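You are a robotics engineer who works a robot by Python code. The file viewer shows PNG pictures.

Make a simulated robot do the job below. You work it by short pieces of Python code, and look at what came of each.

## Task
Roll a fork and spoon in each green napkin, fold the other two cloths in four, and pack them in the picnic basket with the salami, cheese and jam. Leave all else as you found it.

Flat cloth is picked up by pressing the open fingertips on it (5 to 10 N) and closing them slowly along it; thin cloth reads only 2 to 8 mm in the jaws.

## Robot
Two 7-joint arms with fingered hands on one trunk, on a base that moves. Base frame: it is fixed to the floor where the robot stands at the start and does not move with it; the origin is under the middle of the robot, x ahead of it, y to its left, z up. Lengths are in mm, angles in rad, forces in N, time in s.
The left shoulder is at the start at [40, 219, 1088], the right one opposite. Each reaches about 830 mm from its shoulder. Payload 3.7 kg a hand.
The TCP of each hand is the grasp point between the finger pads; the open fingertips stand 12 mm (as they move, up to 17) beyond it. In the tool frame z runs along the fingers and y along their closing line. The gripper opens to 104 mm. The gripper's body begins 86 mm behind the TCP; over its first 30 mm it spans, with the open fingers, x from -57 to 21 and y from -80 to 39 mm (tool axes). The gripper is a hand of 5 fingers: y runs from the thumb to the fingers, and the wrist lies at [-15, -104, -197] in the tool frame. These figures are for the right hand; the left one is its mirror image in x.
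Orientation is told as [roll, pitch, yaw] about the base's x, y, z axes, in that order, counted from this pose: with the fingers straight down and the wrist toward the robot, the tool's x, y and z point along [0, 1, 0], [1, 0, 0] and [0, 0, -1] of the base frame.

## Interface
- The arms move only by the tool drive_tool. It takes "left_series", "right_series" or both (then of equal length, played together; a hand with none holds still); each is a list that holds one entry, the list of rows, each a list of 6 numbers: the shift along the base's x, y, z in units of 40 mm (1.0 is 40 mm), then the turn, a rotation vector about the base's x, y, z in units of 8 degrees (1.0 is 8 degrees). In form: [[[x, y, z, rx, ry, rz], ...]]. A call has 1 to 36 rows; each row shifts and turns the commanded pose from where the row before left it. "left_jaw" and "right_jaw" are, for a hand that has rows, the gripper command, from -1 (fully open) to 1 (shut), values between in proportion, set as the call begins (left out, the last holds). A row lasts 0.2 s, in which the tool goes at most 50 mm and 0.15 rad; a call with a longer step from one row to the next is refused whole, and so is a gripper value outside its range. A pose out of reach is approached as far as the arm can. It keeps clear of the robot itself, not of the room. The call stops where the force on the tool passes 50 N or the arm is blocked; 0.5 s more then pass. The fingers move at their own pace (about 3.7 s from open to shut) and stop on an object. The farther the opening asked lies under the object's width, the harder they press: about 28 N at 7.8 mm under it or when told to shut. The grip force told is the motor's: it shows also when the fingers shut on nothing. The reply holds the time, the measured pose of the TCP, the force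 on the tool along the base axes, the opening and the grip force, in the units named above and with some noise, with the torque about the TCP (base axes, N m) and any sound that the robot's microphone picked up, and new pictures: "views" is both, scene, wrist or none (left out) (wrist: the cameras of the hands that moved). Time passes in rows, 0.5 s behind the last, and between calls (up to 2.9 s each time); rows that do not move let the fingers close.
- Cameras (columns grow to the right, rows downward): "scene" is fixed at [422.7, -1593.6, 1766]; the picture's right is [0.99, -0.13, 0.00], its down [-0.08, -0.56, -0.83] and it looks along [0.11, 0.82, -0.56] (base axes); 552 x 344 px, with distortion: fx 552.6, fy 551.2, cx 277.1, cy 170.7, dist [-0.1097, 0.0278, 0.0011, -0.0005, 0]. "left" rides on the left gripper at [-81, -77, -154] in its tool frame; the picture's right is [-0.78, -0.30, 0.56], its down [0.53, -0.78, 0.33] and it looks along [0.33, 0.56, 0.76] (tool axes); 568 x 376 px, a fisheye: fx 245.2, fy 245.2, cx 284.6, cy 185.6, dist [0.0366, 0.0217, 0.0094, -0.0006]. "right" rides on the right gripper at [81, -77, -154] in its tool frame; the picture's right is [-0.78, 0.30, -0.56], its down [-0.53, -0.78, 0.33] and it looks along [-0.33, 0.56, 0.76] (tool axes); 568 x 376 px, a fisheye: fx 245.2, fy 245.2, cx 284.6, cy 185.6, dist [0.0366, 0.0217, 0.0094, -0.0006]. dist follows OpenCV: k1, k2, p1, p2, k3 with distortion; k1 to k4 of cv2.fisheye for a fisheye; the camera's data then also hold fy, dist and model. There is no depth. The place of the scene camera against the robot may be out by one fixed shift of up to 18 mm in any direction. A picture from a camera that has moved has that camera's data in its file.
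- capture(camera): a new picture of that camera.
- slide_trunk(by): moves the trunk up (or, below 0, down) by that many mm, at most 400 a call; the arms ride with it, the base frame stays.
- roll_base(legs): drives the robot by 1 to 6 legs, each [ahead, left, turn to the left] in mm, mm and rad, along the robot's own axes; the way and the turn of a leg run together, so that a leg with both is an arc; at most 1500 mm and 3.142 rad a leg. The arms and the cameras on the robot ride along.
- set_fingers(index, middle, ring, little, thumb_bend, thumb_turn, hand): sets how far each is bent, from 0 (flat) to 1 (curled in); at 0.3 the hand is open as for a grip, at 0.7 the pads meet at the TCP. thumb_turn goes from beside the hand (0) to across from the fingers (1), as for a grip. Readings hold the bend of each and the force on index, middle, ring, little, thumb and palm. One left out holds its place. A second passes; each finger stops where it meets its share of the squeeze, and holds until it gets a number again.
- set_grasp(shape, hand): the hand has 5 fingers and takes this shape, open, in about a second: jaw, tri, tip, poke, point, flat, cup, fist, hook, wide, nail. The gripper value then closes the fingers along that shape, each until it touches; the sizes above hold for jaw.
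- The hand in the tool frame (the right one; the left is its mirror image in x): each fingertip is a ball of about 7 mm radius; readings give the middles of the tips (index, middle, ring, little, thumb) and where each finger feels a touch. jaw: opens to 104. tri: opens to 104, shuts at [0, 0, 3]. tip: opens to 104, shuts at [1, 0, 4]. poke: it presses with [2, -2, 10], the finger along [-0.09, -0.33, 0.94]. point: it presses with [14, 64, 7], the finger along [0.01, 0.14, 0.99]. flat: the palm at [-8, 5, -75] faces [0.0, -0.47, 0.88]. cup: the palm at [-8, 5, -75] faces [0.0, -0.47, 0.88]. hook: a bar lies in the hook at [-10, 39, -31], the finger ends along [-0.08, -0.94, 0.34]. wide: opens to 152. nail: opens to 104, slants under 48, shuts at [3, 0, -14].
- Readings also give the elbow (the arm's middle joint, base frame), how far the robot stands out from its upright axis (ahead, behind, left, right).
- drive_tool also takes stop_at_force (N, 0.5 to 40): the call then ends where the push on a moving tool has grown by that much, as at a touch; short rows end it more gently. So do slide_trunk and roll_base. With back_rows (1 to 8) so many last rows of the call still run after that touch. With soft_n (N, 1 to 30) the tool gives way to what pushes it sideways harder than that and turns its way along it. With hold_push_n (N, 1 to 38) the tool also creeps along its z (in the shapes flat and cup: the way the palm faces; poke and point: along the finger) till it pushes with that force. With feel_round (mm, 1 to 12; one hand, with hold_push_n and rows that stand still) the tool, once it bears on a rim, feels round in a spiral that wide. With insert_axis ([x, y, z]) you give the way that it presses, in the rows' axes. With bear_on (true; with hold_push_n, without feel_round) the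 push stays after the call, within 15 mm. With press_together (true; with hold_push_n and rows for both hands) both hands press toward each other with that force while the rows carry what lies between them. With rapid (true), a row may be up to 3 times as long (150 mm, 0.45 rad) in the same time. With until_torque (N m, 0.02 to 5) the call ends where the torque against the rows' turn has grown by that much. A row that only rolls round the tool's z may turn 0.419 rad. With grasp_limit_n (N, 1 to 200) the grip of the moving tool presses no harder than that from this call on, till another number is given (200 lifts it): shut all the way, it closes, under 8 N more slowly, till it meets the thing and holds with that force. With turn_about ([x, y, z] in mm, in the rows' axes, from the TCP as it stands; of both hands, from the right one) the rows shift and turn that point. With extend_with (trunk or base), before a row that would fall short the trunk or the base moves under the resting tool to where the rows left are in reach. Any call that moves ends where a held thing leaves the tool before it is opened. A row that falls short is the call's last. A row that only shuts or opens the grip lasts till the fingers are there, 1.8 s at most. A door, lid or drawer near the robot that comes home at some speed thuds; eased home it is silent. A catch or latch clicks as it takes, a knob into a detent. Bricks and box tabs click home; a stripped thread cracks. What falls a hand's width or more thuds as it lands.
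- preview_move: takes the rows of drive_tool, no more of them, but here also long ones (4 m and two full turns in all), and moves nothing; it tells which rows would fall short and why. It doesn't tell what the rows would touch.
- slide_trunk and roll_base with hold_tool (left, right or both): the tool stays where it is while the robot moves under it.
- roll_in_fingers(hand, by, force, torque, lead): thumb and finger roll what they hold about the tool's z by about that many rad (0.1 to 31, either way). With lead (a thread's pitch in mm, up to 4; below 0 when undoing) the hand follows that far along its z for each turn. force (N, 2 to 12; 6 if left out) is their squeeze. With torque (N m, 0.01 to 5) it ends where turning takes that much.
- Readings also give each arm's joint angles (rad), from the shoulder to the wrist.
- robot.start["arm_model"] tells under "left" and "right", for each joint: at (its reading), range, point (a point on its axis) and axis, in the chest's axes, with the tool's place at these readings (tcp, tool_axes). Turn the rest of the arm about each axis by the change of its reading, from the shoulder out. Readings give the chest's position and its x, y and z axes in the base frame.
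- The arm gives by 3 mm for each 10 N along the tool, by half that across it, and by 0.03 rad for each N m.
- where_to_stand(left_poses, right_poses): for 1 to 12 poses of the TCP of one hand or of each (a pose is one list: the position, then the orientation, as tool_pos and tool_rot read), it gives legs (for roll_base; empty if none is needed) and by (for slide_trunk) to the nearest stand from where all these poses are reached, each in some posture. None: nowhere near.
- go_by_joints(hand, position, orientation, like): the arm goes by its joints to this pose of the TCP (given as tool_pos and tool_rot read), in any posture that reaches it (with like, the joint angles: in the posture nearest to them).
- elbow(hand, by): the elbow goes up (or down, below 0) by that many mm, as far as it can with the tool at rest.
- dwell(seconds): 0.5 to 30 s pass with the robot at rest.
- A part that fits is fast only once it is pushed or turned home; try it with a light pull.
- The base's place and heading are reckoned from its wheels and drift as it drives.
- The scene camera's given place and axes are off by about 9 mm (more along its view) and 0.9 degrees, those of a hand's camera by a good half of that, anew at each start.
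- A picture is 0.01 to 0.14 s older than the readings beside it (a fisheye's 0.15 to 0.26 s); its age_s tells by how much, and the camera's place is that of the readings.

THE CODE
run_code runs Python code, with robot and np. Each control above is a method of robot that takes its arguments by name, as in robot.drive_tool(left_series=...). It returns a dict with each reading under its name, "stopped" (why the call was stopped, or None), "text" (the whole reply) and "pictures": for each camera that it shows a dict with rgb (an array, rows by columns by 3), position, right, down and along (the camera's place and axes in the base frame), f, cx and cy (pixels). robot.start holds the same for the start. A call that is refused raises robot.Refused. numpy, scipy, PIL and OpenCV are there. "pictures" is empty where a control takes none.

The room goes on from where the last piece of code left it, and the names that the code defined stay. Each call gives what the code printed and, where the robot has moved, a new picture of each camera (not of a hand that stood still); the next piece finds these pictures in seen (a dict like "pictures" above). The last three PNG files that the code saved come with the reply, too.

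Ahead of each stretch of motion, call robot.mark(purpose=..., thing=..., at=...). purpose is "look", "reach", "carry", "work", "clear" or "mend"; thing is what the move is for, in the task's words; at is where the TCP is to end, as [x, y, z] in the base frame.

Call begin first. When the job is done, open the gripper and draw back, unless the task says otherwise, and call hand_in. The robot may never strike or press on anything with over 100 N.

Request:
begin()

```text
The code runs in /workdir/runs/start0.
time_s: 0.0
left_tool_pos: [577.7, 110.3, 1044.3]
left_tool_rot: [0.005, 0.002, -0.009]
left_wrist_force: [0.0, 0.0, 0.0]
left_moment: [0.0, 0.0, 0.0]
left_width: 103.6
left_finger_force: 0.0
left_shape: jaw
left_bend: [0.3, 0.3, 0.3, 0.3, 0.3, 0.97]
left_finger forces: [0.1, 0.0, 0.1, 0.1, 0.1, 0.1]
left_fingertips: [[-6.0, 57.7, 2.7], [11.3, 58.8, 3.9], [28.4, 60.3, -0.1], [42.3, 56.8, -19.0], [-0.2, -59.2, 1.4]]
left_joint angles: [1.524, 0.422, -0.976, 1.532, 0.925, -1.763, 0.845]
left_elbow: [336.0, 334.0, 1086.2]
right_tool_pos: [451.2, -264.9, 1003.4]
right_tool_rot: [0.007, 0.009, 0.005]
right_wrist_force: [0.0, 0.0, 0.0]
right_moment: [0.0, 0.0, 0.0]
right_width: 103.6
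right_finger_force: 0.0
right_shape: jaw
right_bend: [0.3, 0.3, 0.3, 0.3, 0.3, 0.97]
right_finger forces: [0.0, 0.1, 0.1, 0.0, 0.0, 0.0]
right_fingertips: [[6.8, 58.1, 2.6], [-10.1, 58.6, 4.4], [-28.1, 58.9, -0.3], [-43.2, 56.6, -19.4], [-0.8, -58.7, 1.9]]
right_joint angles: [-0.365, 2.224, 0.503, 2.124, 1.573, -0.887, 1.019]
right_elbow: [127.7, -465.1, 1269.0]
trunk travel left (down, up): [-326.0, 146.0]
robot x, y, heading: [-2.9, 2.1, 0.002]
stands out: [660.0, 390.0, 410.0, 550.0]
chest position: [1.9, -0.9, 1087.6]
chest axes: [[1.0, 0.0, -0.0018], [0.0, 1.0, 0.0008], [0.0018, -0.0008, 1.0]]
at 0 s; pictures: scene, right, left
```

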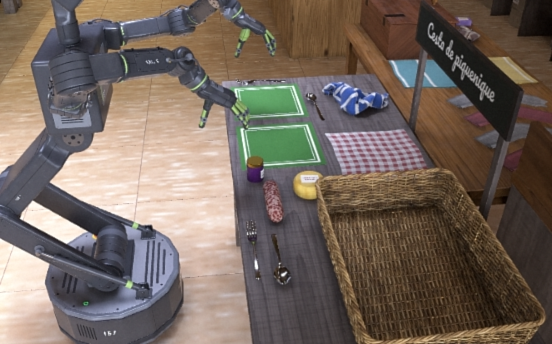

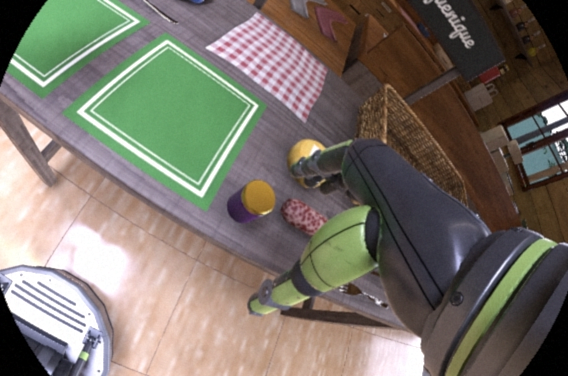

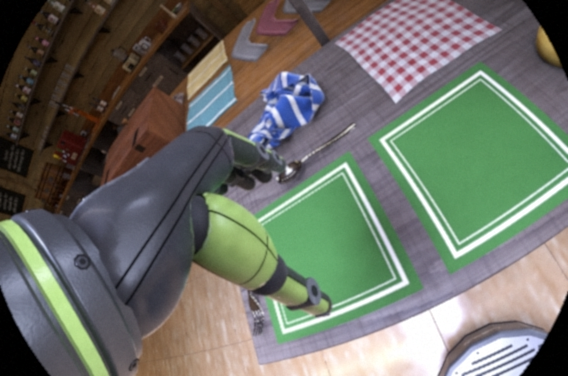

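```python
import numpy as np, cv2, json
from PIL import Image
print(robot.start.keys())
for k,v in robot.start['pictures'].items():
    print(k,{a:(b if a!='rgb' else b.shape) for a,b in v.items()})
print(robot.start['arm_model'])
def save(p,name,s=3,box=None):
    im=p['rgb']
    if box: im=im[box[1]:box[3],box[0]:box[2]]
    Image.fromarray(im).resize((im.shape[1]*s,im.shape[0]*s),Image.LANCZOS).save(name)
P0=robot.start['pictures']
for k in P0: save(P0[k],k+'0.png')
```

```text
dict_keys(['stopped', 'text', 'time_s', 'left_tool_pos', 'left_tool_rot', 'left_wrist_force', 'left_moment', 'left_width', 'left_finger_force', 'left_shape', 'left_bend', 'left_finger forces', 'left_fingertips', 'left_joint angles', 'left_elbow', 'right_tool_pos', 'right_tool_rot', 'right_wrist_force', 'right_moment', 'right_width', 'right_finger_force', 'right_shape', 'right_bend', 'right_finger forces', 'right_fingertips', 'right_joint angles', 'right_elbow', 'trunk travel left (down, up)', 'robot x, y, heading', 'stands out', 'chest position', 'chest axes', 'pictures', 'arm_model'])
scene {'position': array([  422.7, -1593.6,  1766. ]), 'right': array([ 0.9909, -0.1344,  0.    ]), 'down': array([-0.0758, -0.559 , -0.8257]), 'along': array([ 0.111 ,  0.8182, -0.5642]), 'f': 552.6, 'cx': 277.1, 'cy': 170.7, 'fy': 551.2, 'dist': array([-0.1097,  0.0278,  0.0011, -0.0005,  0.    ]), 'model': 'radial', 'age_s': 0.1, 'rgb': (344, 552, 3)}
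right {'position': array([ 375.8, -184.9, 1158.1]), 'right': array([ 0.3056, -0.7782,  0.5486]), 'down': array([-0.7772, -0.5368, -0.3286]), 'along': array([ 0.5502, -0.326 , -0.7688]), 'f': 245.2, 'cx': 284.6, 'cy': 185.6, 'fy': 245.2, 'dist': array([ 0.0366,  0.0217,  0.0094, -0.0006]), 'model': 'fisheye', 'age_s': 0.236, 'rgb': (376, 568, 3)}
left {'position': array([ 501. ,   29. , 1198.7]), 'right': array([-0.304 , -0.7705, -0.5603]), 'down': array([-0.773 ,  0.5432, -0.3277]), 'along': array([ 0.5569,  0.3334, -0.7607]), 'f': 245.2, 'cx': 284.6, 'cy': 185.6, 'fy': 245.2, 'dist': array([ 0.0366,  0.0217,  0.0094, -0.0006]), 'model': 'fisheye', 'age_s': 0.178, 'rgb': (376, 568, 3)}
{'left': {'at': [1.5235, 0.42167, -0.97564, 1.53292, 0.92555, -1.76313, 0.84404], 'range': [[-1.15192, 2.96706], [-0.40143, 2.56563], [-2.56563, 2.56563], [0.03491, 2.51327], [-2.86234, 2.86234], [-2.00713, 2.00713], [-3.00197, 3.00197]], 'point': [[38.0, 151.5, 0.5], [38.0, 220.0, 0.5], [124.8, 259.0, -3.5], [334.4, 334.8, -1.9], [389.7, 274.3, 47.7], [469.0, 127.1, 155.9], [502.2, 127.0, 112.0]], 'axis': [[0.0, -1.0, 0.0008], [0.0456, 0.0008, 0.999], [-0.9115, -0.4093, 0.0419], [0.1915, -0.5122, -0.8373], [-0.3984, 0.739, -0.5432], [-0.6015, -0.6577, -0.4536], [-0.6035, 0.0021, 0.7973]], 'slides': [False, False, False, False, False, False, False], 'tcp': [573.8, 112.0, -41.2], 'tool_axes': [[0.0085, 1.0, 0.0038], [1.0, -0.0085, 0.0021], [0.0022, 0.0038, -1.0]]}, 'right': {'at': [-0.36547, 2.2239, 0.50196, 2.12319, 1.57254, -0.88715, 1.0191], 'range': [[-1.15192, 2.96706], [-0.40143, 2.56563], [-2.56563, 2.56563], [0.03491, 2.51327], [-2.86234, 2.86234], [-2.00713, 2.00713], [-3.00197, 3.00197]], 'point': [[38.0, -149.7, 0.8], [38.0, -218.2, 0.8], [58.6, -293.8, 54.9], [125.7, -464.1, 182.1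], [205.0, -412.2, 167.9], [344.3, -279.8, 116.1], [377.2, -279.4, 72.0]], 'axis': [[0.0, -1.0, 0.0008], [-0.9346, 0.0003, 0.3558], [0.2162, -0.7937, 0.5686], [-0.202, 0.5334, 0.8214], [0.6997, 0.6654, -0.2601], [0.6856, -0.5231, 0.5062], [0.5976, 0.0074, -0.8017]], 'slides': [False, False, False, False, False, False, False], 'tcp': [447.6, -263.2, -81.6], 'tool_axes': [[-0.0053, 1.0, 0.0052], [1.0, 0.0054, -0.0052], [-0.0052, 0.0052, -1.0]]}}
at 0 s; pictures: scene0.png, right0.png, left0.png
```

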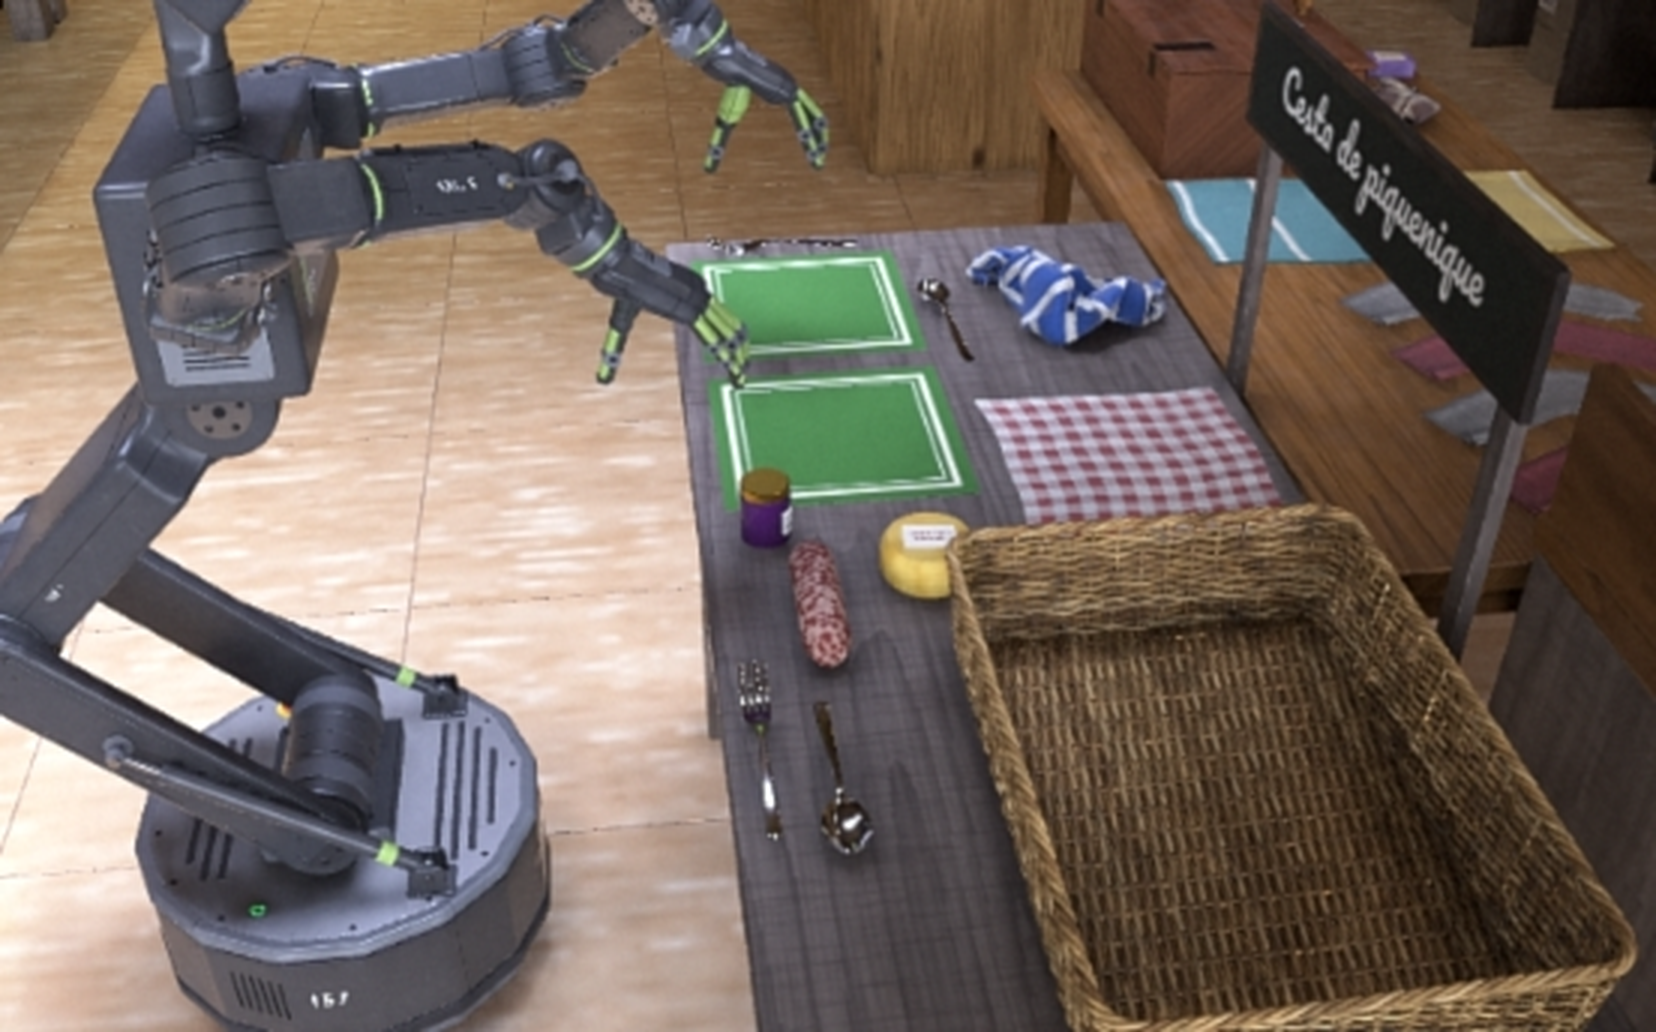

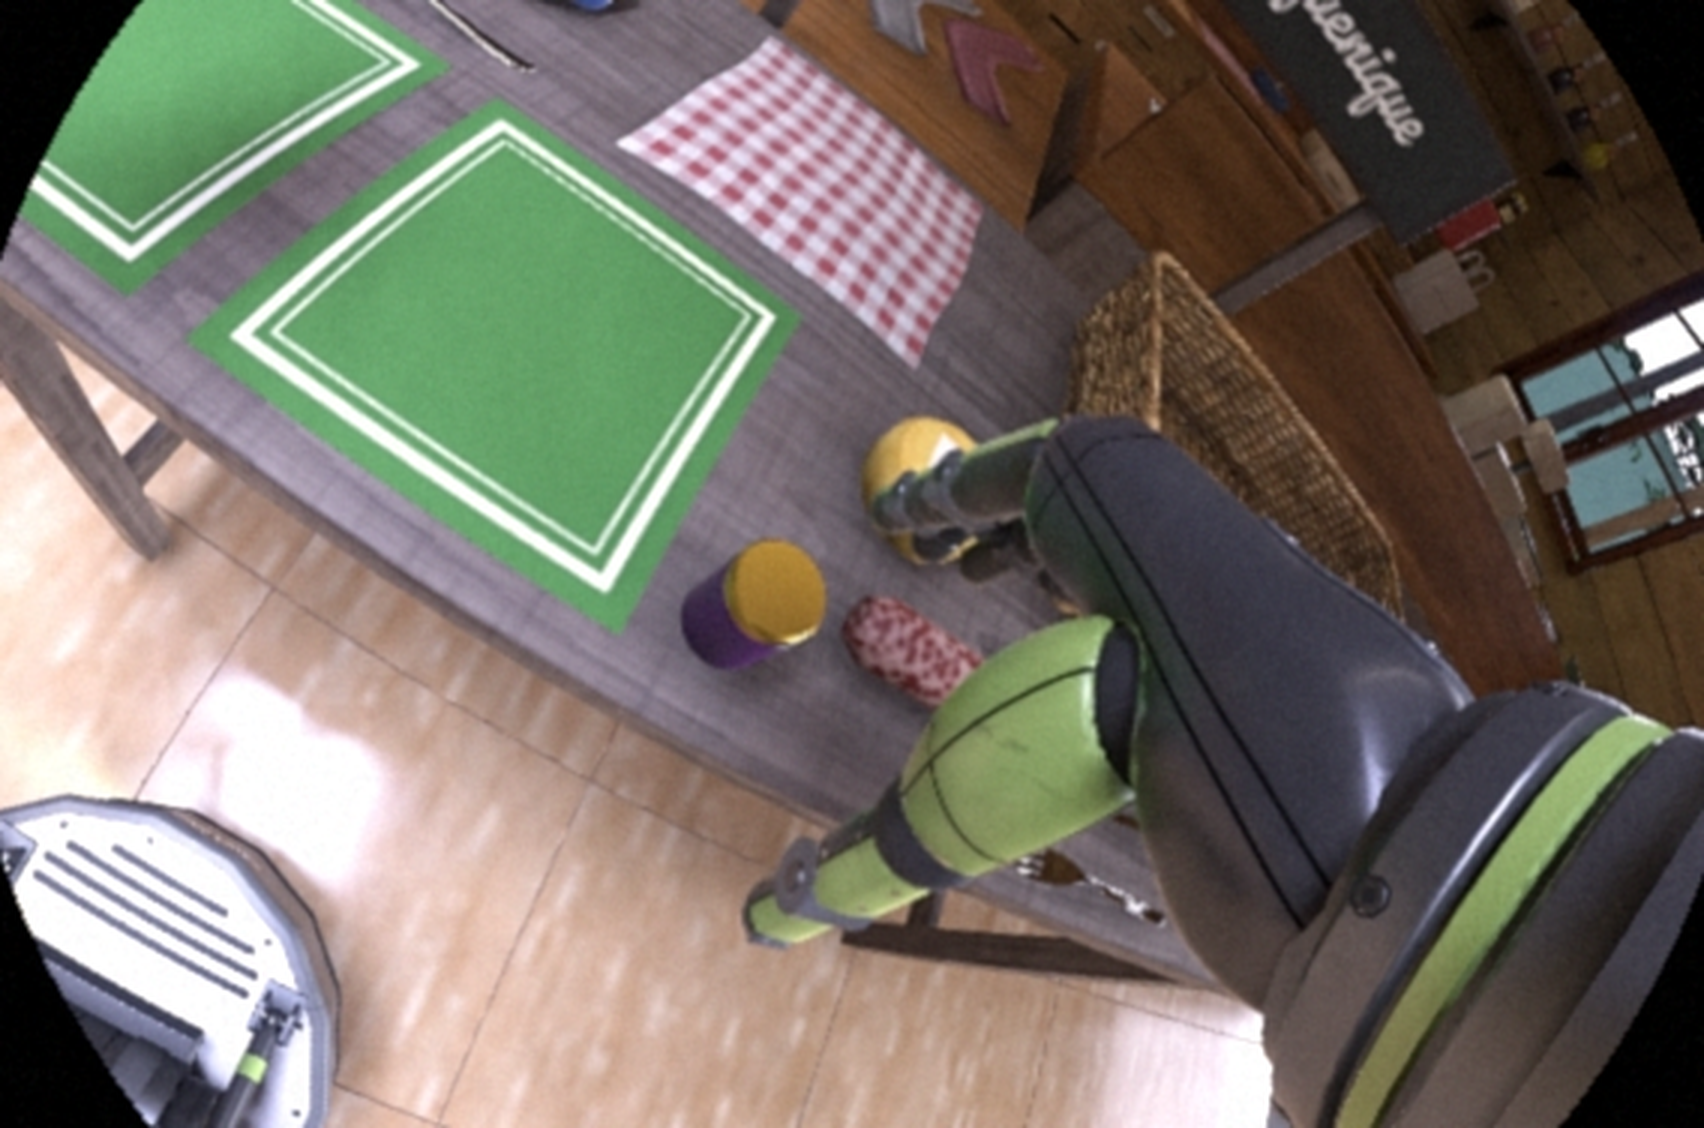

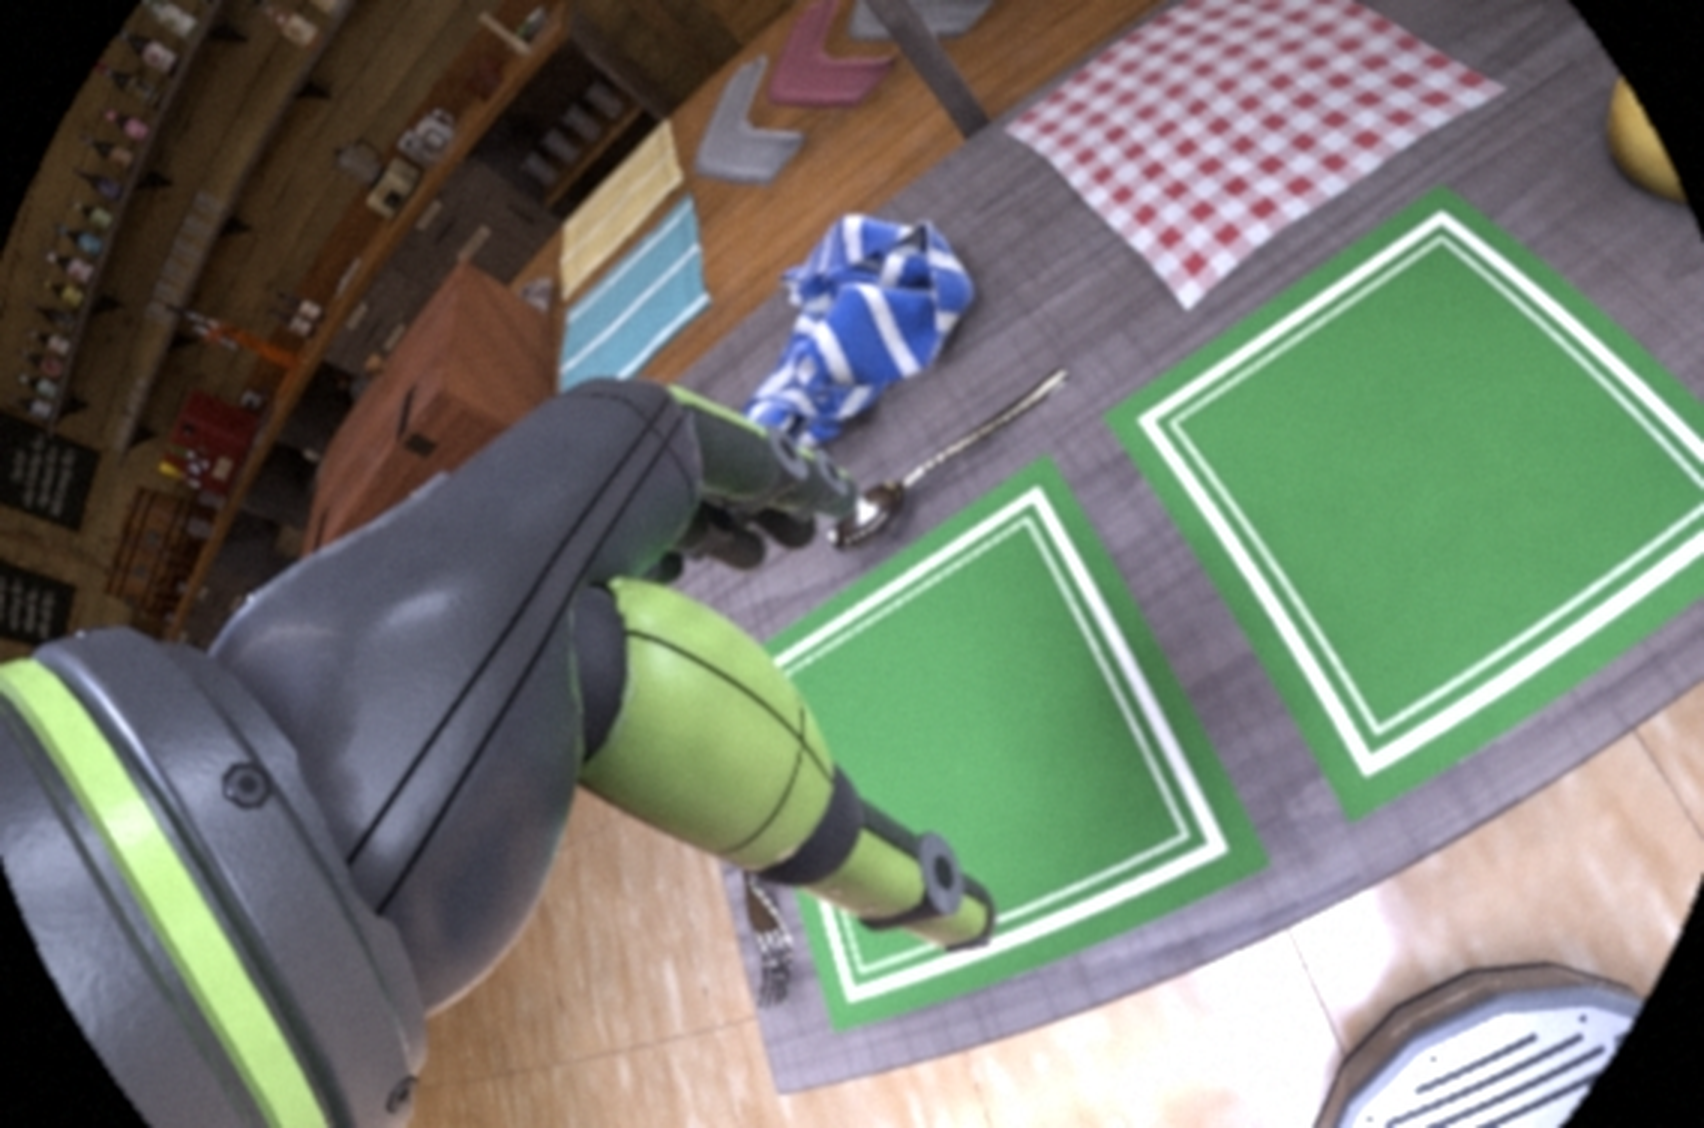

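```python
from scipy.spatial.transform import Rotation as Rot
def KD(p):
    return np.array([[p['f'],0,p['cx']],[0,p.get('fy',p['f']),p['cy']],[0,0,1.]]),np.array(p['dist'],float)
def ray(p,u,v):
    K,D=KD(p)
    pt=np.array([[[u,v]]],float)
    if p['model']=='fisheye': n=cv2.fisheye.undistortPoints(pt,K,D)[0,0]
    else: n=cv2.undistortPoints(pt,K,D)[0,0]
    d=n[0]*p['right']+n[1]*p['down']+p['along']
    return np.array(p['position'],float),d/np.linalg.norm(d)
def proj(p,X):
    X=np.atleast_2d(np.array(X,float))-p['position']
    c=np.stack([X@p['right'],X@p['down'],X@p['along']],1)
    K,D=KD(p)
    if p['model']=='fisheye':
        r=np.hypot(c[:,0],c[:,1])+1e-9; th=np.arctan2(r,c[:,2])
        td=th*(1+D[0]*th**2+D[1]*th**4+D[2]*th**6+D[3]*th**8)
        x=td*c[:,0]/r;y=td*c[:,1]/r
        x[th>1.45]=-99
    else:
        a=c[:,0]/c[:,2];b=c[:,1]/c[:,2];r2=a*a+b*b
        k=1+D[0]*r2+D[1]*r2*r2+D[4]*r2**3
        x=a*k+2*D[2]*a*b+D[3]*(r2+2*a*a);y=b*k+D[2]*(r2+2*b*b)+2*D[3]*a*b
    return np.stack([K[0,0]*x+K[0,2],K[1,1]*y+K[1,2]],1)
def onz(p,u,v,z):
    o,d=ray(p,u,v); return o+d*(z-o[2])/d[2]
def tri(obs):
    A=np.zeros((3,3));b=np.zeros(3);rs=[]
    for p,u,v in obs:
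        o,d=ray(p,u,v);M=np.eye(3)-np.outer(d,d);A+=M;b+=M@o;rs.append((o,M))
    X=np.linalg.solve(A,b)
    return X.round(1),[round(float(np.linalg.norm(M@(X-o))),1) for o,M in rs]
def u3(u,v,s=3): return ((u+0.5)/s-0.5,(v+0.5)/s-0.5)
S,R_,L_=P0['scene'],P0['right'],P0['left']
pts={'n1 far-left':[(S,(932,365)),(R_,(497,98)),(L_,(1104,416))],
'n1 far-right':[(S,(978,491)),(R_,(802,319)),(L_,(1445,183))],
'n1 near-left':[(S,(708,379)),(R_,(187,339)),(L_,(1352,822))],
'n1 near-right':[(S,(726,508)),(R_,(620,635))],
'n2 far-right':[(S,(926,349)),(R_,(450,66)),(L_,(1047,453))],
'n2 near-right':[(R_,(128,297)),(L_,(1272,862))],
'chk near-left':[(S,(976,401)),(R_,(617,145)),(L_,(1188,309))],
'chk near-right':[(R_,(916,365)),(L_,(1505,90))],
'chk far-left':[(S,(1212,388)),(R_,(772,37)),(L_,(1005,130))],
}
for k,o in pts.items():
    print(k,tri([(p,*u3(*uv)) for p,uv in o]), tri([(p,*u3(*uv)) for p,uv in o if p is not S]) if sum(p is not S for p,_ in o)>1 else '')
```

```text
n1 far-left (array([745.7,  15.8, 843. ]), [10.8, 9.3, 7.3]) (array([730.8,  12.2, 852. ]), [4.7, 4.7])
n1 far-right (array([ 745.1, -234.4,  839.2]), [10.7, 10.9, 10.8]) (array([ 722.4, -225.6,  857.2]), [5.4, 5.4])
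n1 near-left (array([496. ,  14.6, 849.1]), [5.7, 4.5, 1.4]) (array([493.4,  14.6, 846.3]), [1.5, 1.5])
n1 near-right (array([ 498.2, -225.9,  837.4]), [3.5, 3.5]) 
n2 far-right (array([746.7,  55.5, 842.7]), [10.1, 9.7, 7.3]) (array([731. ,  50.3, 853.1]), [5.3, 5.3])
n2 near-right (array([494.2,  53.7, 844.1]), [2.4, 2.4]) (array([494.2,  53.7, 844.1]), [2.4, 2.4])
chk near-left (array([778.7, -63. , 838.9]), [12.1, 10.1, 9.5]) (array([757.1, -64. , 852.8]), [4.5, 4.5])
chk near-right (array([ 748.3, -303.8,  862.1]), [4.3, 4.3]) (array([ 748.3, -303.8,  862.1]), [4.3, 4.3])
chk far-left (array([1048.6,  -67.1,  834.3]), [13.3, 13.0, 14.3]) (array([991.7, -68. , 860.1]), [4.4, 4.4])
at 0 s; pictures: none, as the robot has not moved
```

```python
from PIL import ImageDraw
def top(p,z,x0,x1,y0,y1,res=1.0,grid=50,name=None):
    # image up = +x, image left = +y
    xs=np.arange(x1,x0,-res);ys=np.arange(y1,y0,-res)
    X,Y=np.meshgrid(xs,ys,indexing='ij')
    uv=proj(p,np.stack([X.ravel(),Y.ravel(),np.full(X.size,z)],1)).astype(np.float32)
    im=cv2.remap(p['rgb'],uv[:,0].reshape(X.shape),uv[:,1].reshape(X.shape),cv2.INTER_CUBIC)
    im=Image.fromarray(im).convert('RGB');d=ImageDraw.Draw(im,'RGBA')
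    if grid:
        for x in np.arange(np.ceil(x0/grid)*grid,x1,grid):
            r=(x1-x)/res;d.line([(0,r),(im.size[0],r)],fill=(255,255,0,70));d.text((2,r-11),str(int(x)),fill=(255,255,0,255))
        for y in np.arange(np.ceil(y0/grid)*grid,y1,grid):
            c=(y1-y)/res;d.line([(c,0),(c,im.size[1])],fill=(255,255,0,70));d.text((c+2,2),str(int(y)),fill=(255,255,0,255))
    if name: im.save(name)
    return im
top(S,843,400,1150,-1100,450,1,name='ts.png');top(R_,843,400,1150,-900,450,1,name='tr.png');top(L_,843,400,1150,-500,450,0.8,name='tl.png')
```

```text
at 0 s; pictures: ts.png, tr.png, tl.png
```

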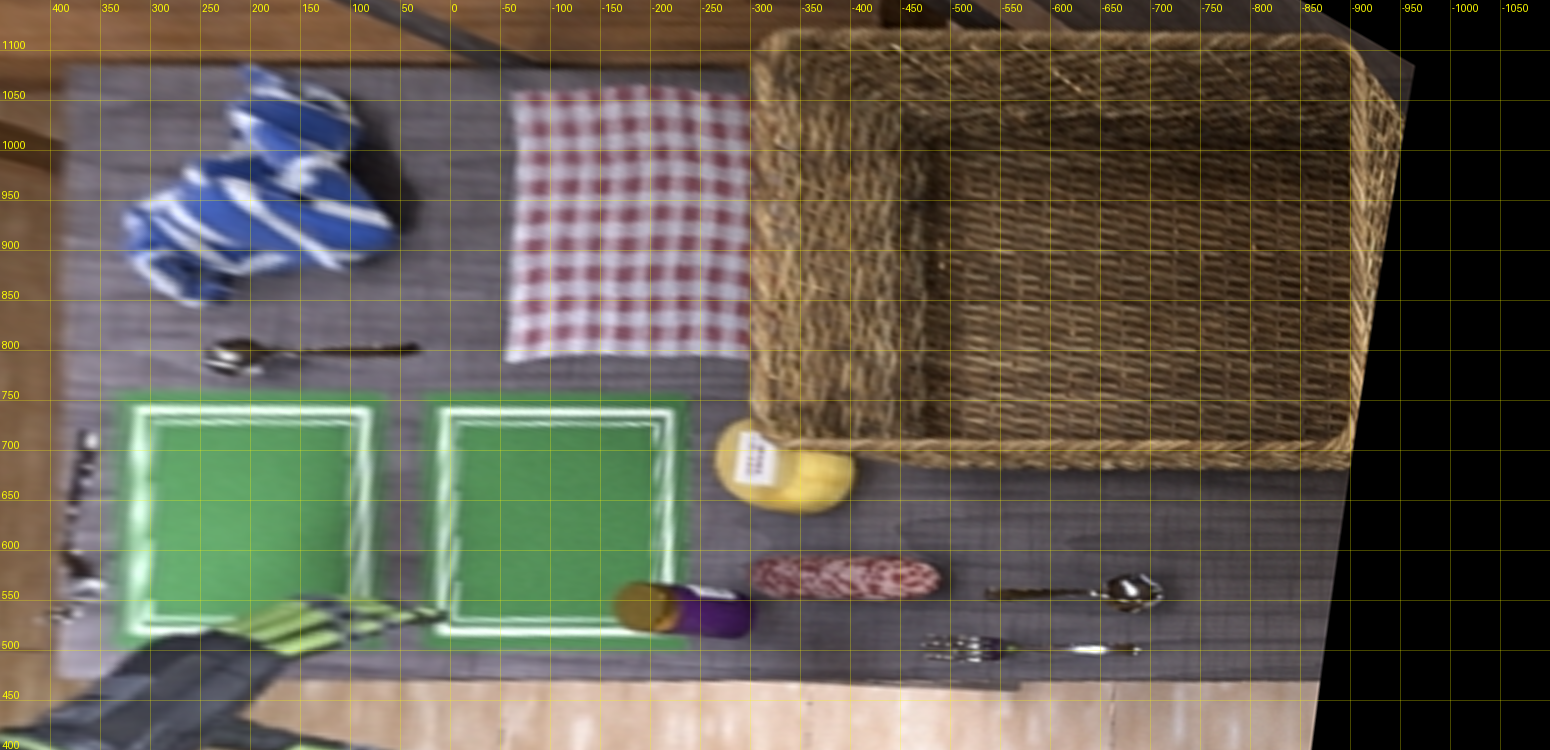

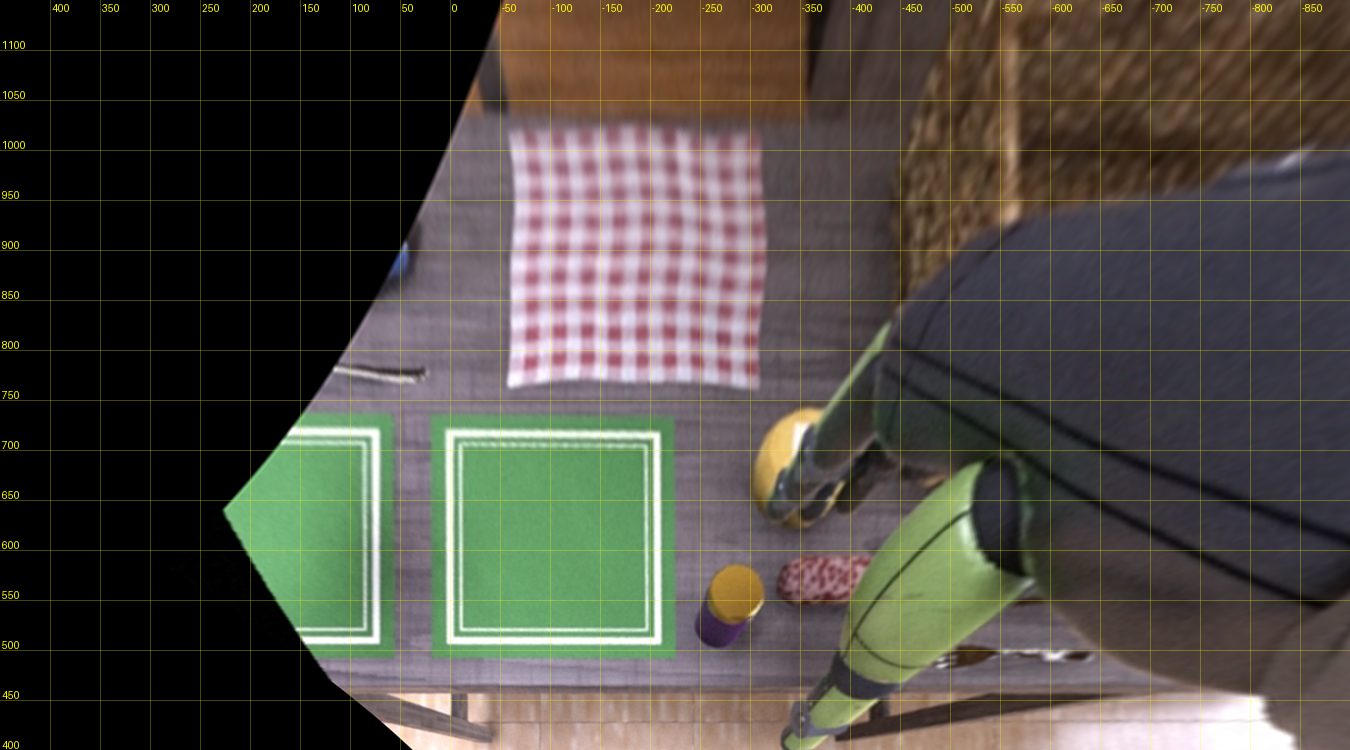

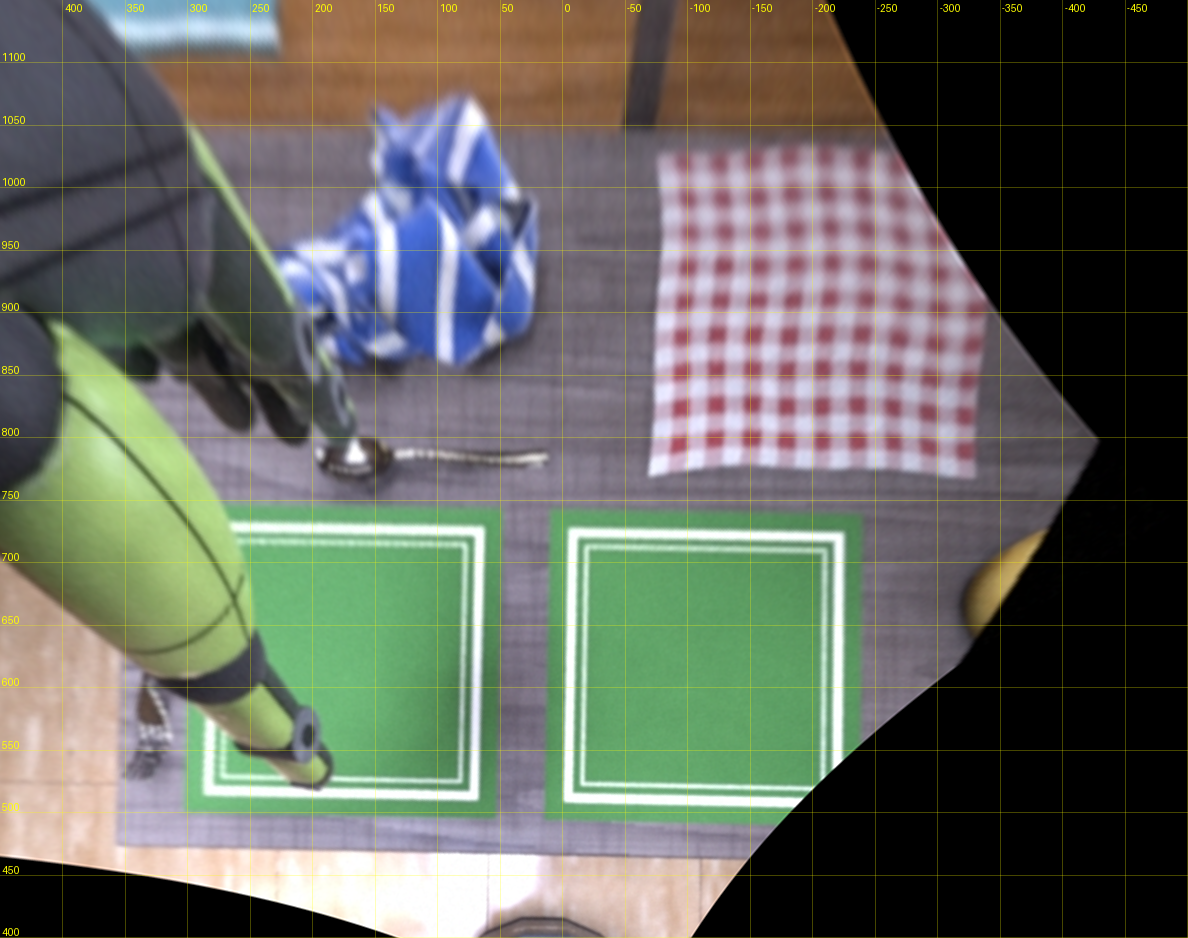

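```python
import time
# table legs (floor contact)
print('leg L foot',onz(R_,*u3(155,555),0), 'leg R foot', onz(R_,*u3(845,935),0), 'scene leg foot',onz(S,*u3(714,738),0))
# base outline at the floor/top
for z in (200,250,300):
    print(z,[onz(S,*u3(*p),z).round() for p in [(137,850),(535,780),(330,955)]])
# basket rim corners
print('basket near-left rim',tri([(S,*u3(958,543))]+[(R_,*u3(1150,440))]))
print('basket far-left rim',tri([(S,*u3(1335,510)),(R_,*u3(1160,255))]))
for z in (960,980,1000):
    print(z,[onz(S,*u3(*p),z).round() for p in [(955,540),(1340,508),(1630,950),(1100,1030)]])
print('floor of basket',[onz(S,*u3(*p),850).round() for p in [(995,645),(1315,620),(1490,960)]])
print('jam lid',tri([(S,*u3(766,484)),(R_,*u3(777,590))]))
print('sign',[tri([(S,*u3(1240,395)),(L_,*u3(975,135))])])
AM=robot.start['arm_model']
R0=np.array([[0,1,0],[1,0,0],[0,0,-1.]]).T
def Rt(rpy): return Rot.from_euler('xyz',rpy).as_matrix()@R0
def fk(h,q,allp=False):
    m=AM[h];T=np.eye(4);ps=[]
    for i in range(7):
        a=np.array(m['axis'][i]);a=a/np.linalg.norm(a);p=np.array(m['point'][i])
        ps.append(T[:3,:3]@p+T[:3,3])
        Rm=Rot.from_rotvec(a*(q[i]-m['at'][i])).as_matrix()
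        Ti=np.eye(4);Ti[:3,:3]=Rm;Ti[:3,3]=p-Rm@p;T=T@Ti
    pos=T[:3,:3]@np.array(m['tcp'])+T[:3,3];Rr=T[:3,:3]@np.array(m['tool_axes']).T
    return (pos,Rr,ps) if allp else (pos,Rr)
from scipy.optimize import least_squares
def ik(h,pos,rpy,chest,q0,w=0.5):
    rg=np.array(AM[h]['range']);Rd=Rt(rpy);pd=np.array(pos)-np.array(chest);q0=np.clip(np.array(q0),rg[:,0]+.06,rg[:,1]-.06)
    def f(q):
        p,Rr=fk(h,q);return np.r_[p-pd,200*Rot.from_matrix(Rr@Rd.T).as_rotvec(),w*(q-q0)]
    s=least_squares(f,q0,bounds=(rg[:,0]+.05,rg[:,1]-.05))
    return s.x,np.linalg.norm(s.fun[:6]),fk(h,s.x,True)[2][3]+np.array(chest)
ch=[200,20,1188]
for h,pos,rpy in [('left',[783,125,860],[0,0,0]),('left',[570,178,860],[0,0,0]),('left',[610,330,860],[0,0,-1.57]),('left',[505,280,860],[0,0,-1.57]),('left',[735,280,860],[0,0,-1.57]),('left',[505,0,860],[0,0,-1.57]),('left',[735,0,860],[0,0,-1.57]),
  ('right',[505,75,860],[0,0,1.57]),('right',[735,75,860],[0,0,1.57]),('right',[505,-210,860],[0,0,1.57]),('right',[735,-210,860],[0,0,1.57]),('right',[497,-570,860],[0,0,0]),('right',[553,-650,860],[0,0,0]),('right',[570,-110,860],[0,0,0])]:
    q,e,el=ik(h,pos,rpy,ch,AM[h]['at']);print(h,pos,rpy,q.round(2),round(e,1),el.round())
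save(S,'a.png',8,(230,200,310,300));save(L_,'b.png',8,(230,100,370,350))
```

```text
leg L foot [505.23037308 344.04613332   0.        ] leg R foot [ 513.28504199 -924.99904649    0.        ] scene leg foot [500.50478054 367.86355948   0.        ]
200 [array([-279.,   22.,  200.]), array([243.,  92., 200.]), array([  -4., -188.,  200.])]
250 [array([-257.,  -29.,  250.]), array([249.,  39., 250.]), array([  10., -233.,  250.])]
300 [array([-234.,  -81.,  300.]), array([255., -15., 300.]), array([  23., -278.,  300.])]
basket near-left rim (array([ 704.1, -430.4,  941.4]), [21.1, 21.1])
basket far-left rim (array([1028. , -455.2,  936.3]), [6.2, 6.2])
960 [array([ 678., -479.,  960.]), array([1023., -476.,  960.]), array([1018., -982.,  960.]), array([ 666., -989.,  960.])]
980 [array([ 672., -506.,  980.]), array([1008., -504.,  980.]), array([1003., -997.,  980.]), array([  660., -1004.,   980.])]
1000 [array([ 666., -534., 1000.]), array([ 993., -532., 1000.]), array([  989., -1012.,  1000.]), array([  654., -1019.,  1000.])]
floor of basket [array([ 717., -488.,  850.]), array([1012., -494.,  850.]), array([ 993., -890.,  850.])]
jam lid (array([ 534.5, -269.6,  890.3]), [4.3, 4.3])
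sign [(array([1091.8,  -60.7,  821.1]), [7.7, 7.7])]
left [783, 125, 860] [0, 0, 0] [ 1.03  0.47 -1.2   1.52  0.55 -1.27  1.  ] 0.0 [ 492.  366. 1045.]
left [570, 178, 860] [0, 0, 0] [ 0.79  0.9  -1.29  2.37  0.37 -1.52  1.37] 0.0 [ 393.  477. 1044.]
left [610, 330, 860] [0, 0, -1.57] [ 0.47  0.96 -0.42  1.61  1.66 -1.51 -1.28] 0.0 [ 339.  496. 1029.]
left [505, 280, 860] [0, 0, -1.57] [ 0.79  1.41 -1.2   2.08  1.87 -0.94 -1.15] 0.0 [ 293.  550. 1144.]
left [735, 280, 860] [0, 0, -1.57] [ 0.91  0.61 -0.64  1.05  1.5  -1.58 -1.39] 0.0 [ 458.  412. 1037.]
left [505, 0, 860] [0, 0, -1.57] [ 0.92  0.56 -1.34  2.1   1.12 -1.08 -0.15] 0.0 [ 464.  391. 1024.]
left [735, 0, 860] [0, 0, -1.57] [ 1.01  0.16 -0.92  1.07  1.33 -1.31 -0.93] 0.0 [ 512.  274. 1031.]
right [505, 75, 860] [0, 0, 1.57] [-1.1   2.52  0.7   2.33  0.95 -0.11  0.5 ] 117.8 [ 481. -374. 1295.]
right [735, 75, 860] [0, 0, 1.57] [-1.1   2.52  0.73  1.92  2.7  -0.16 -1.3 ] 178.0 [ 481. -373. 1296.]
right [505, -210, 860] [0, 0, 1.57] [-1.1   1.96  0.5   2.13  2.15 -0.55 -1.26] 0.0 [ 360. -488. 1232.]
right [735, -210, 860] [0, 0, 1.57] [-1.1   2.52  0.36  1.51  0.06  0.61  1.17] 54.1 [ 479. -378. 1291.]
right [497, -570, 860] [0, 0, 0] [-0.95  1.02  0.89  1.68  1.49 -0.88 -0.41] 0.0 [ 122. -477. 1089.]
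right [553, -650, 860] [0, 0, 0] [-0.52  1.25  0.5   1.18  1.73 -0.9  -0.69] 0.0 [ 208. -503. 1102.]
right [570, -110, 860] [0, 0, 0] [-1.1   2.52  0.53  2.38  0.48 -0.91  2.19] 39.7 [ 480. -376. 1293.]
at 0 s; pictures: a.png, b.png
```

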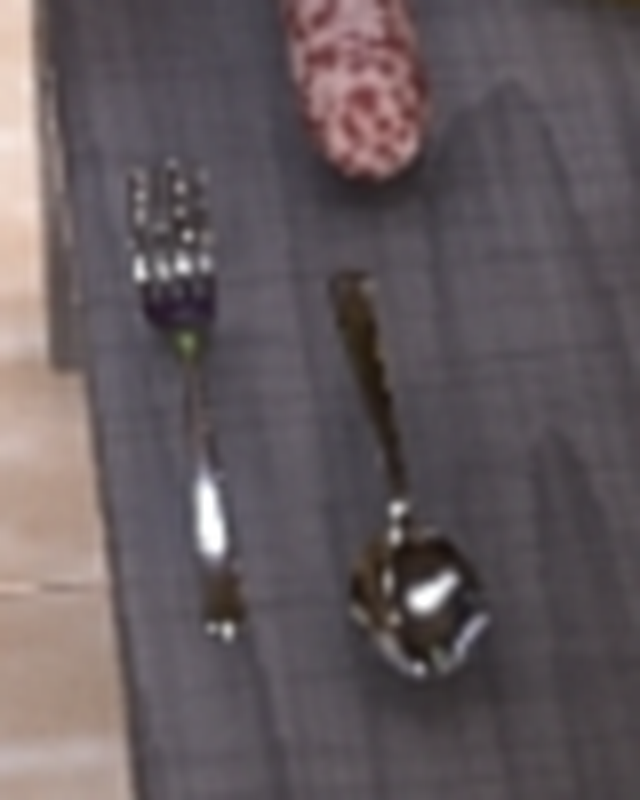

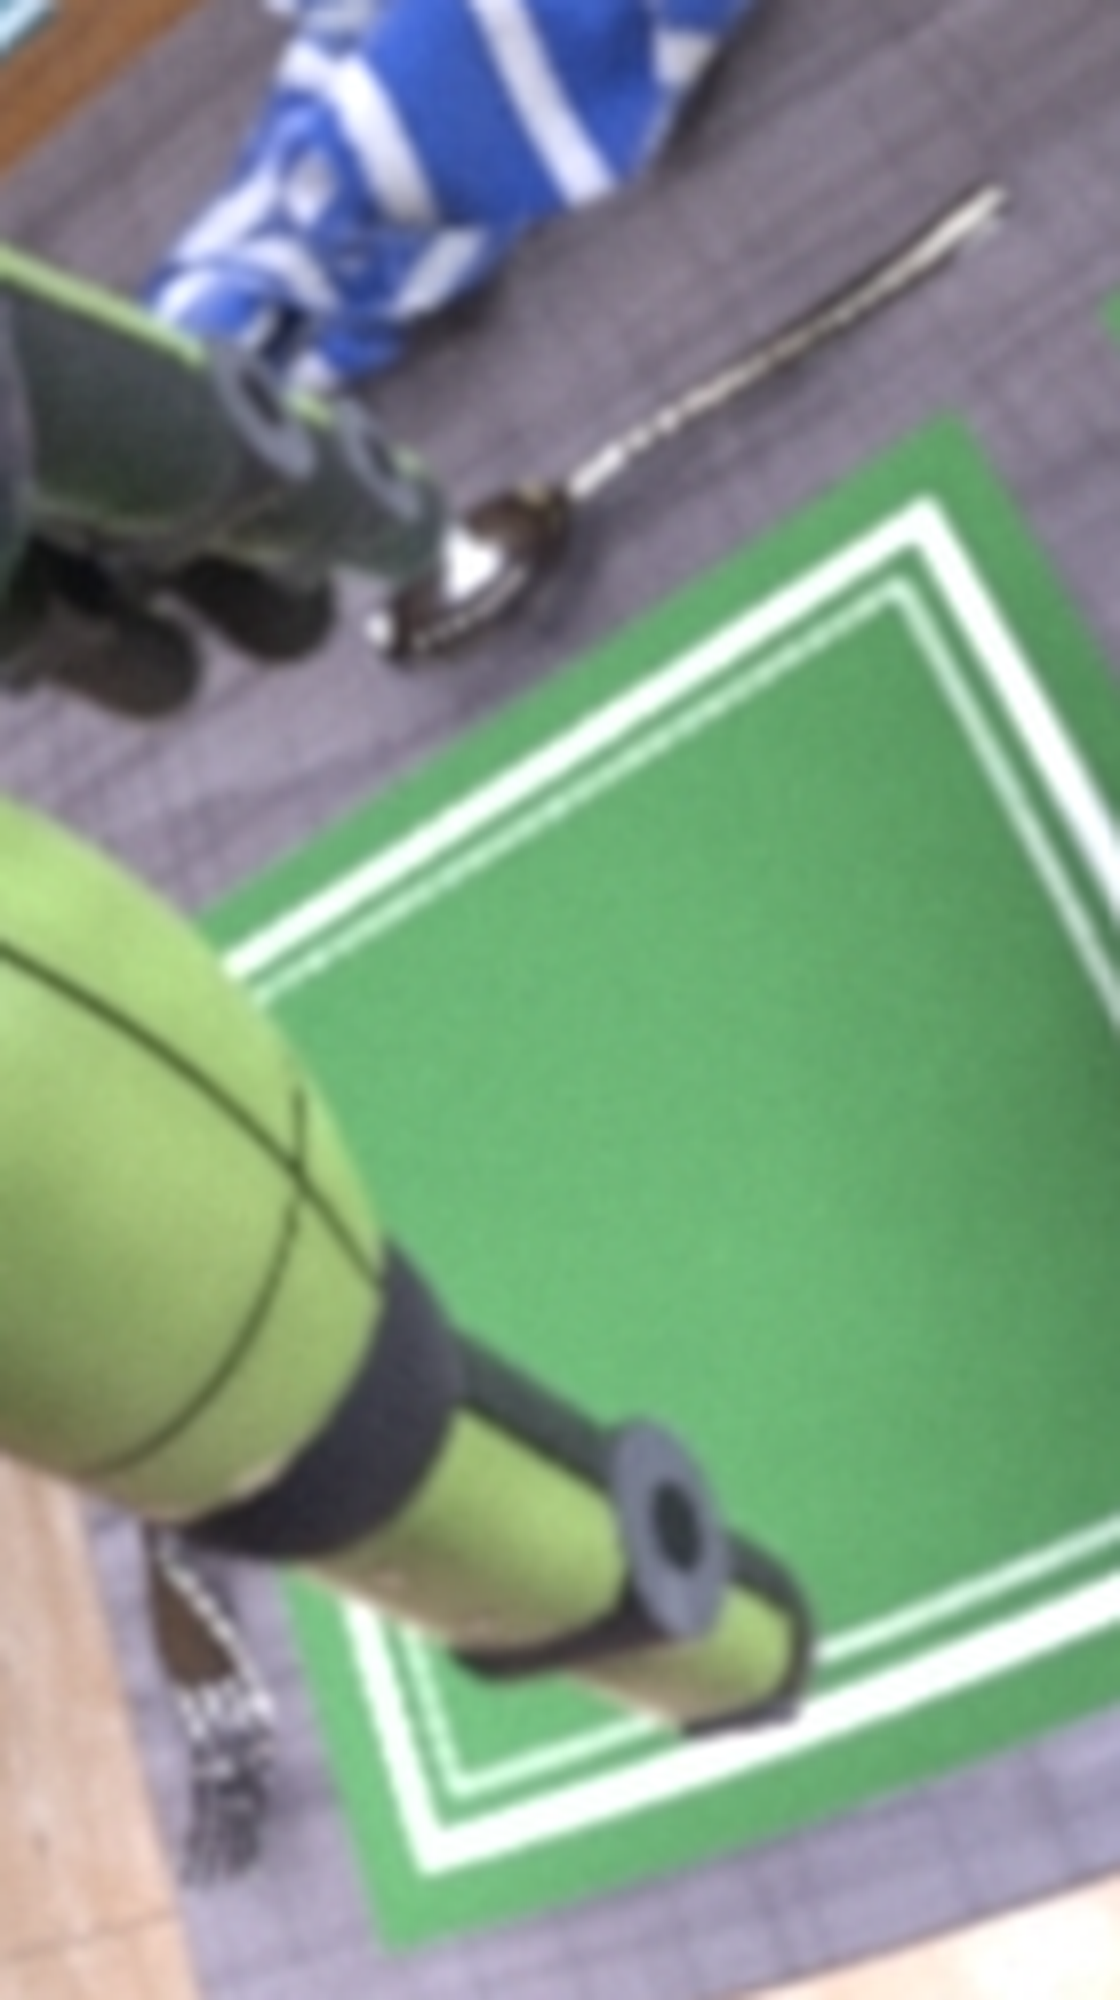

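```python
st=dict(robot.start)
def upd(r):
    for k,v in r.items():
        if k!='pictures': st[k]=v
    return r
def pose(h): return np.array(st[h+'_tool_pos'],float),Rt(st[h+'_tool_rot'])
def tips(h):
    p,Rr=pose(h);return p+np.array(st[h+'_fingertips'])@Rr.T
def overlay(p,pts,name,s=4,box=None,rad=7):
    im=p['rgb'];b=box or (0,0,im.shape[1],im.shape[0]);im=im[b[1]:b[3],b[0]:b[2]]
    im=Image.fromarray(im).resize((im.shape[1]*s,im.shape[0]*s),Image.LANCZOS);d=ImageDraw.Draw(im)
    for X in np.atleast_2d(pts):
        u,v=proj(p,X)[0];r=p['f']*rad/np.linalg.norm(X-p['position'])*s
        u=(u-b[0]+.5)*s;v=(v-b[1]+.5)*s
        d.ellipse([u-r,v-r,u+r,v+r],outline=(255,0,0))
    im.save(name)
overlay(L_,tips('left'),'a.png',5,(200,110,380,340));overlay(R_,tips('right'),'b.png',5,(200,110,380,340))
overlay(S,np.r_[tips('left'),tips('right')],'c.png',7,(170,10,300,140))
for h,p in (('left',L_),('right',R_)):
    t,Rr=pose(h);print(h,Rr.T@(p['position']-t),Rr.T@p['right'],Rr.T@p['down'],Rr.T@p['along'])
```

```text
left [ -81.21473763  -76.27385141 -154.65576608] [-0.77599955 -0.29593209  0.55701997] [ 0.53456812 -0.77720047  0.33193204] [0.33459636 0.55539718 0.76127322]
right [  81.45215169  -76.38830293 -153.45235143] [-0.77584014  0.29675564 -0.55673757] [-0.53524347 -0.77688533  0.33186692] [-0.33408564  0.55546002  0.76151194]
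at 0 s; pictures: a.png, b.png, c.png
```

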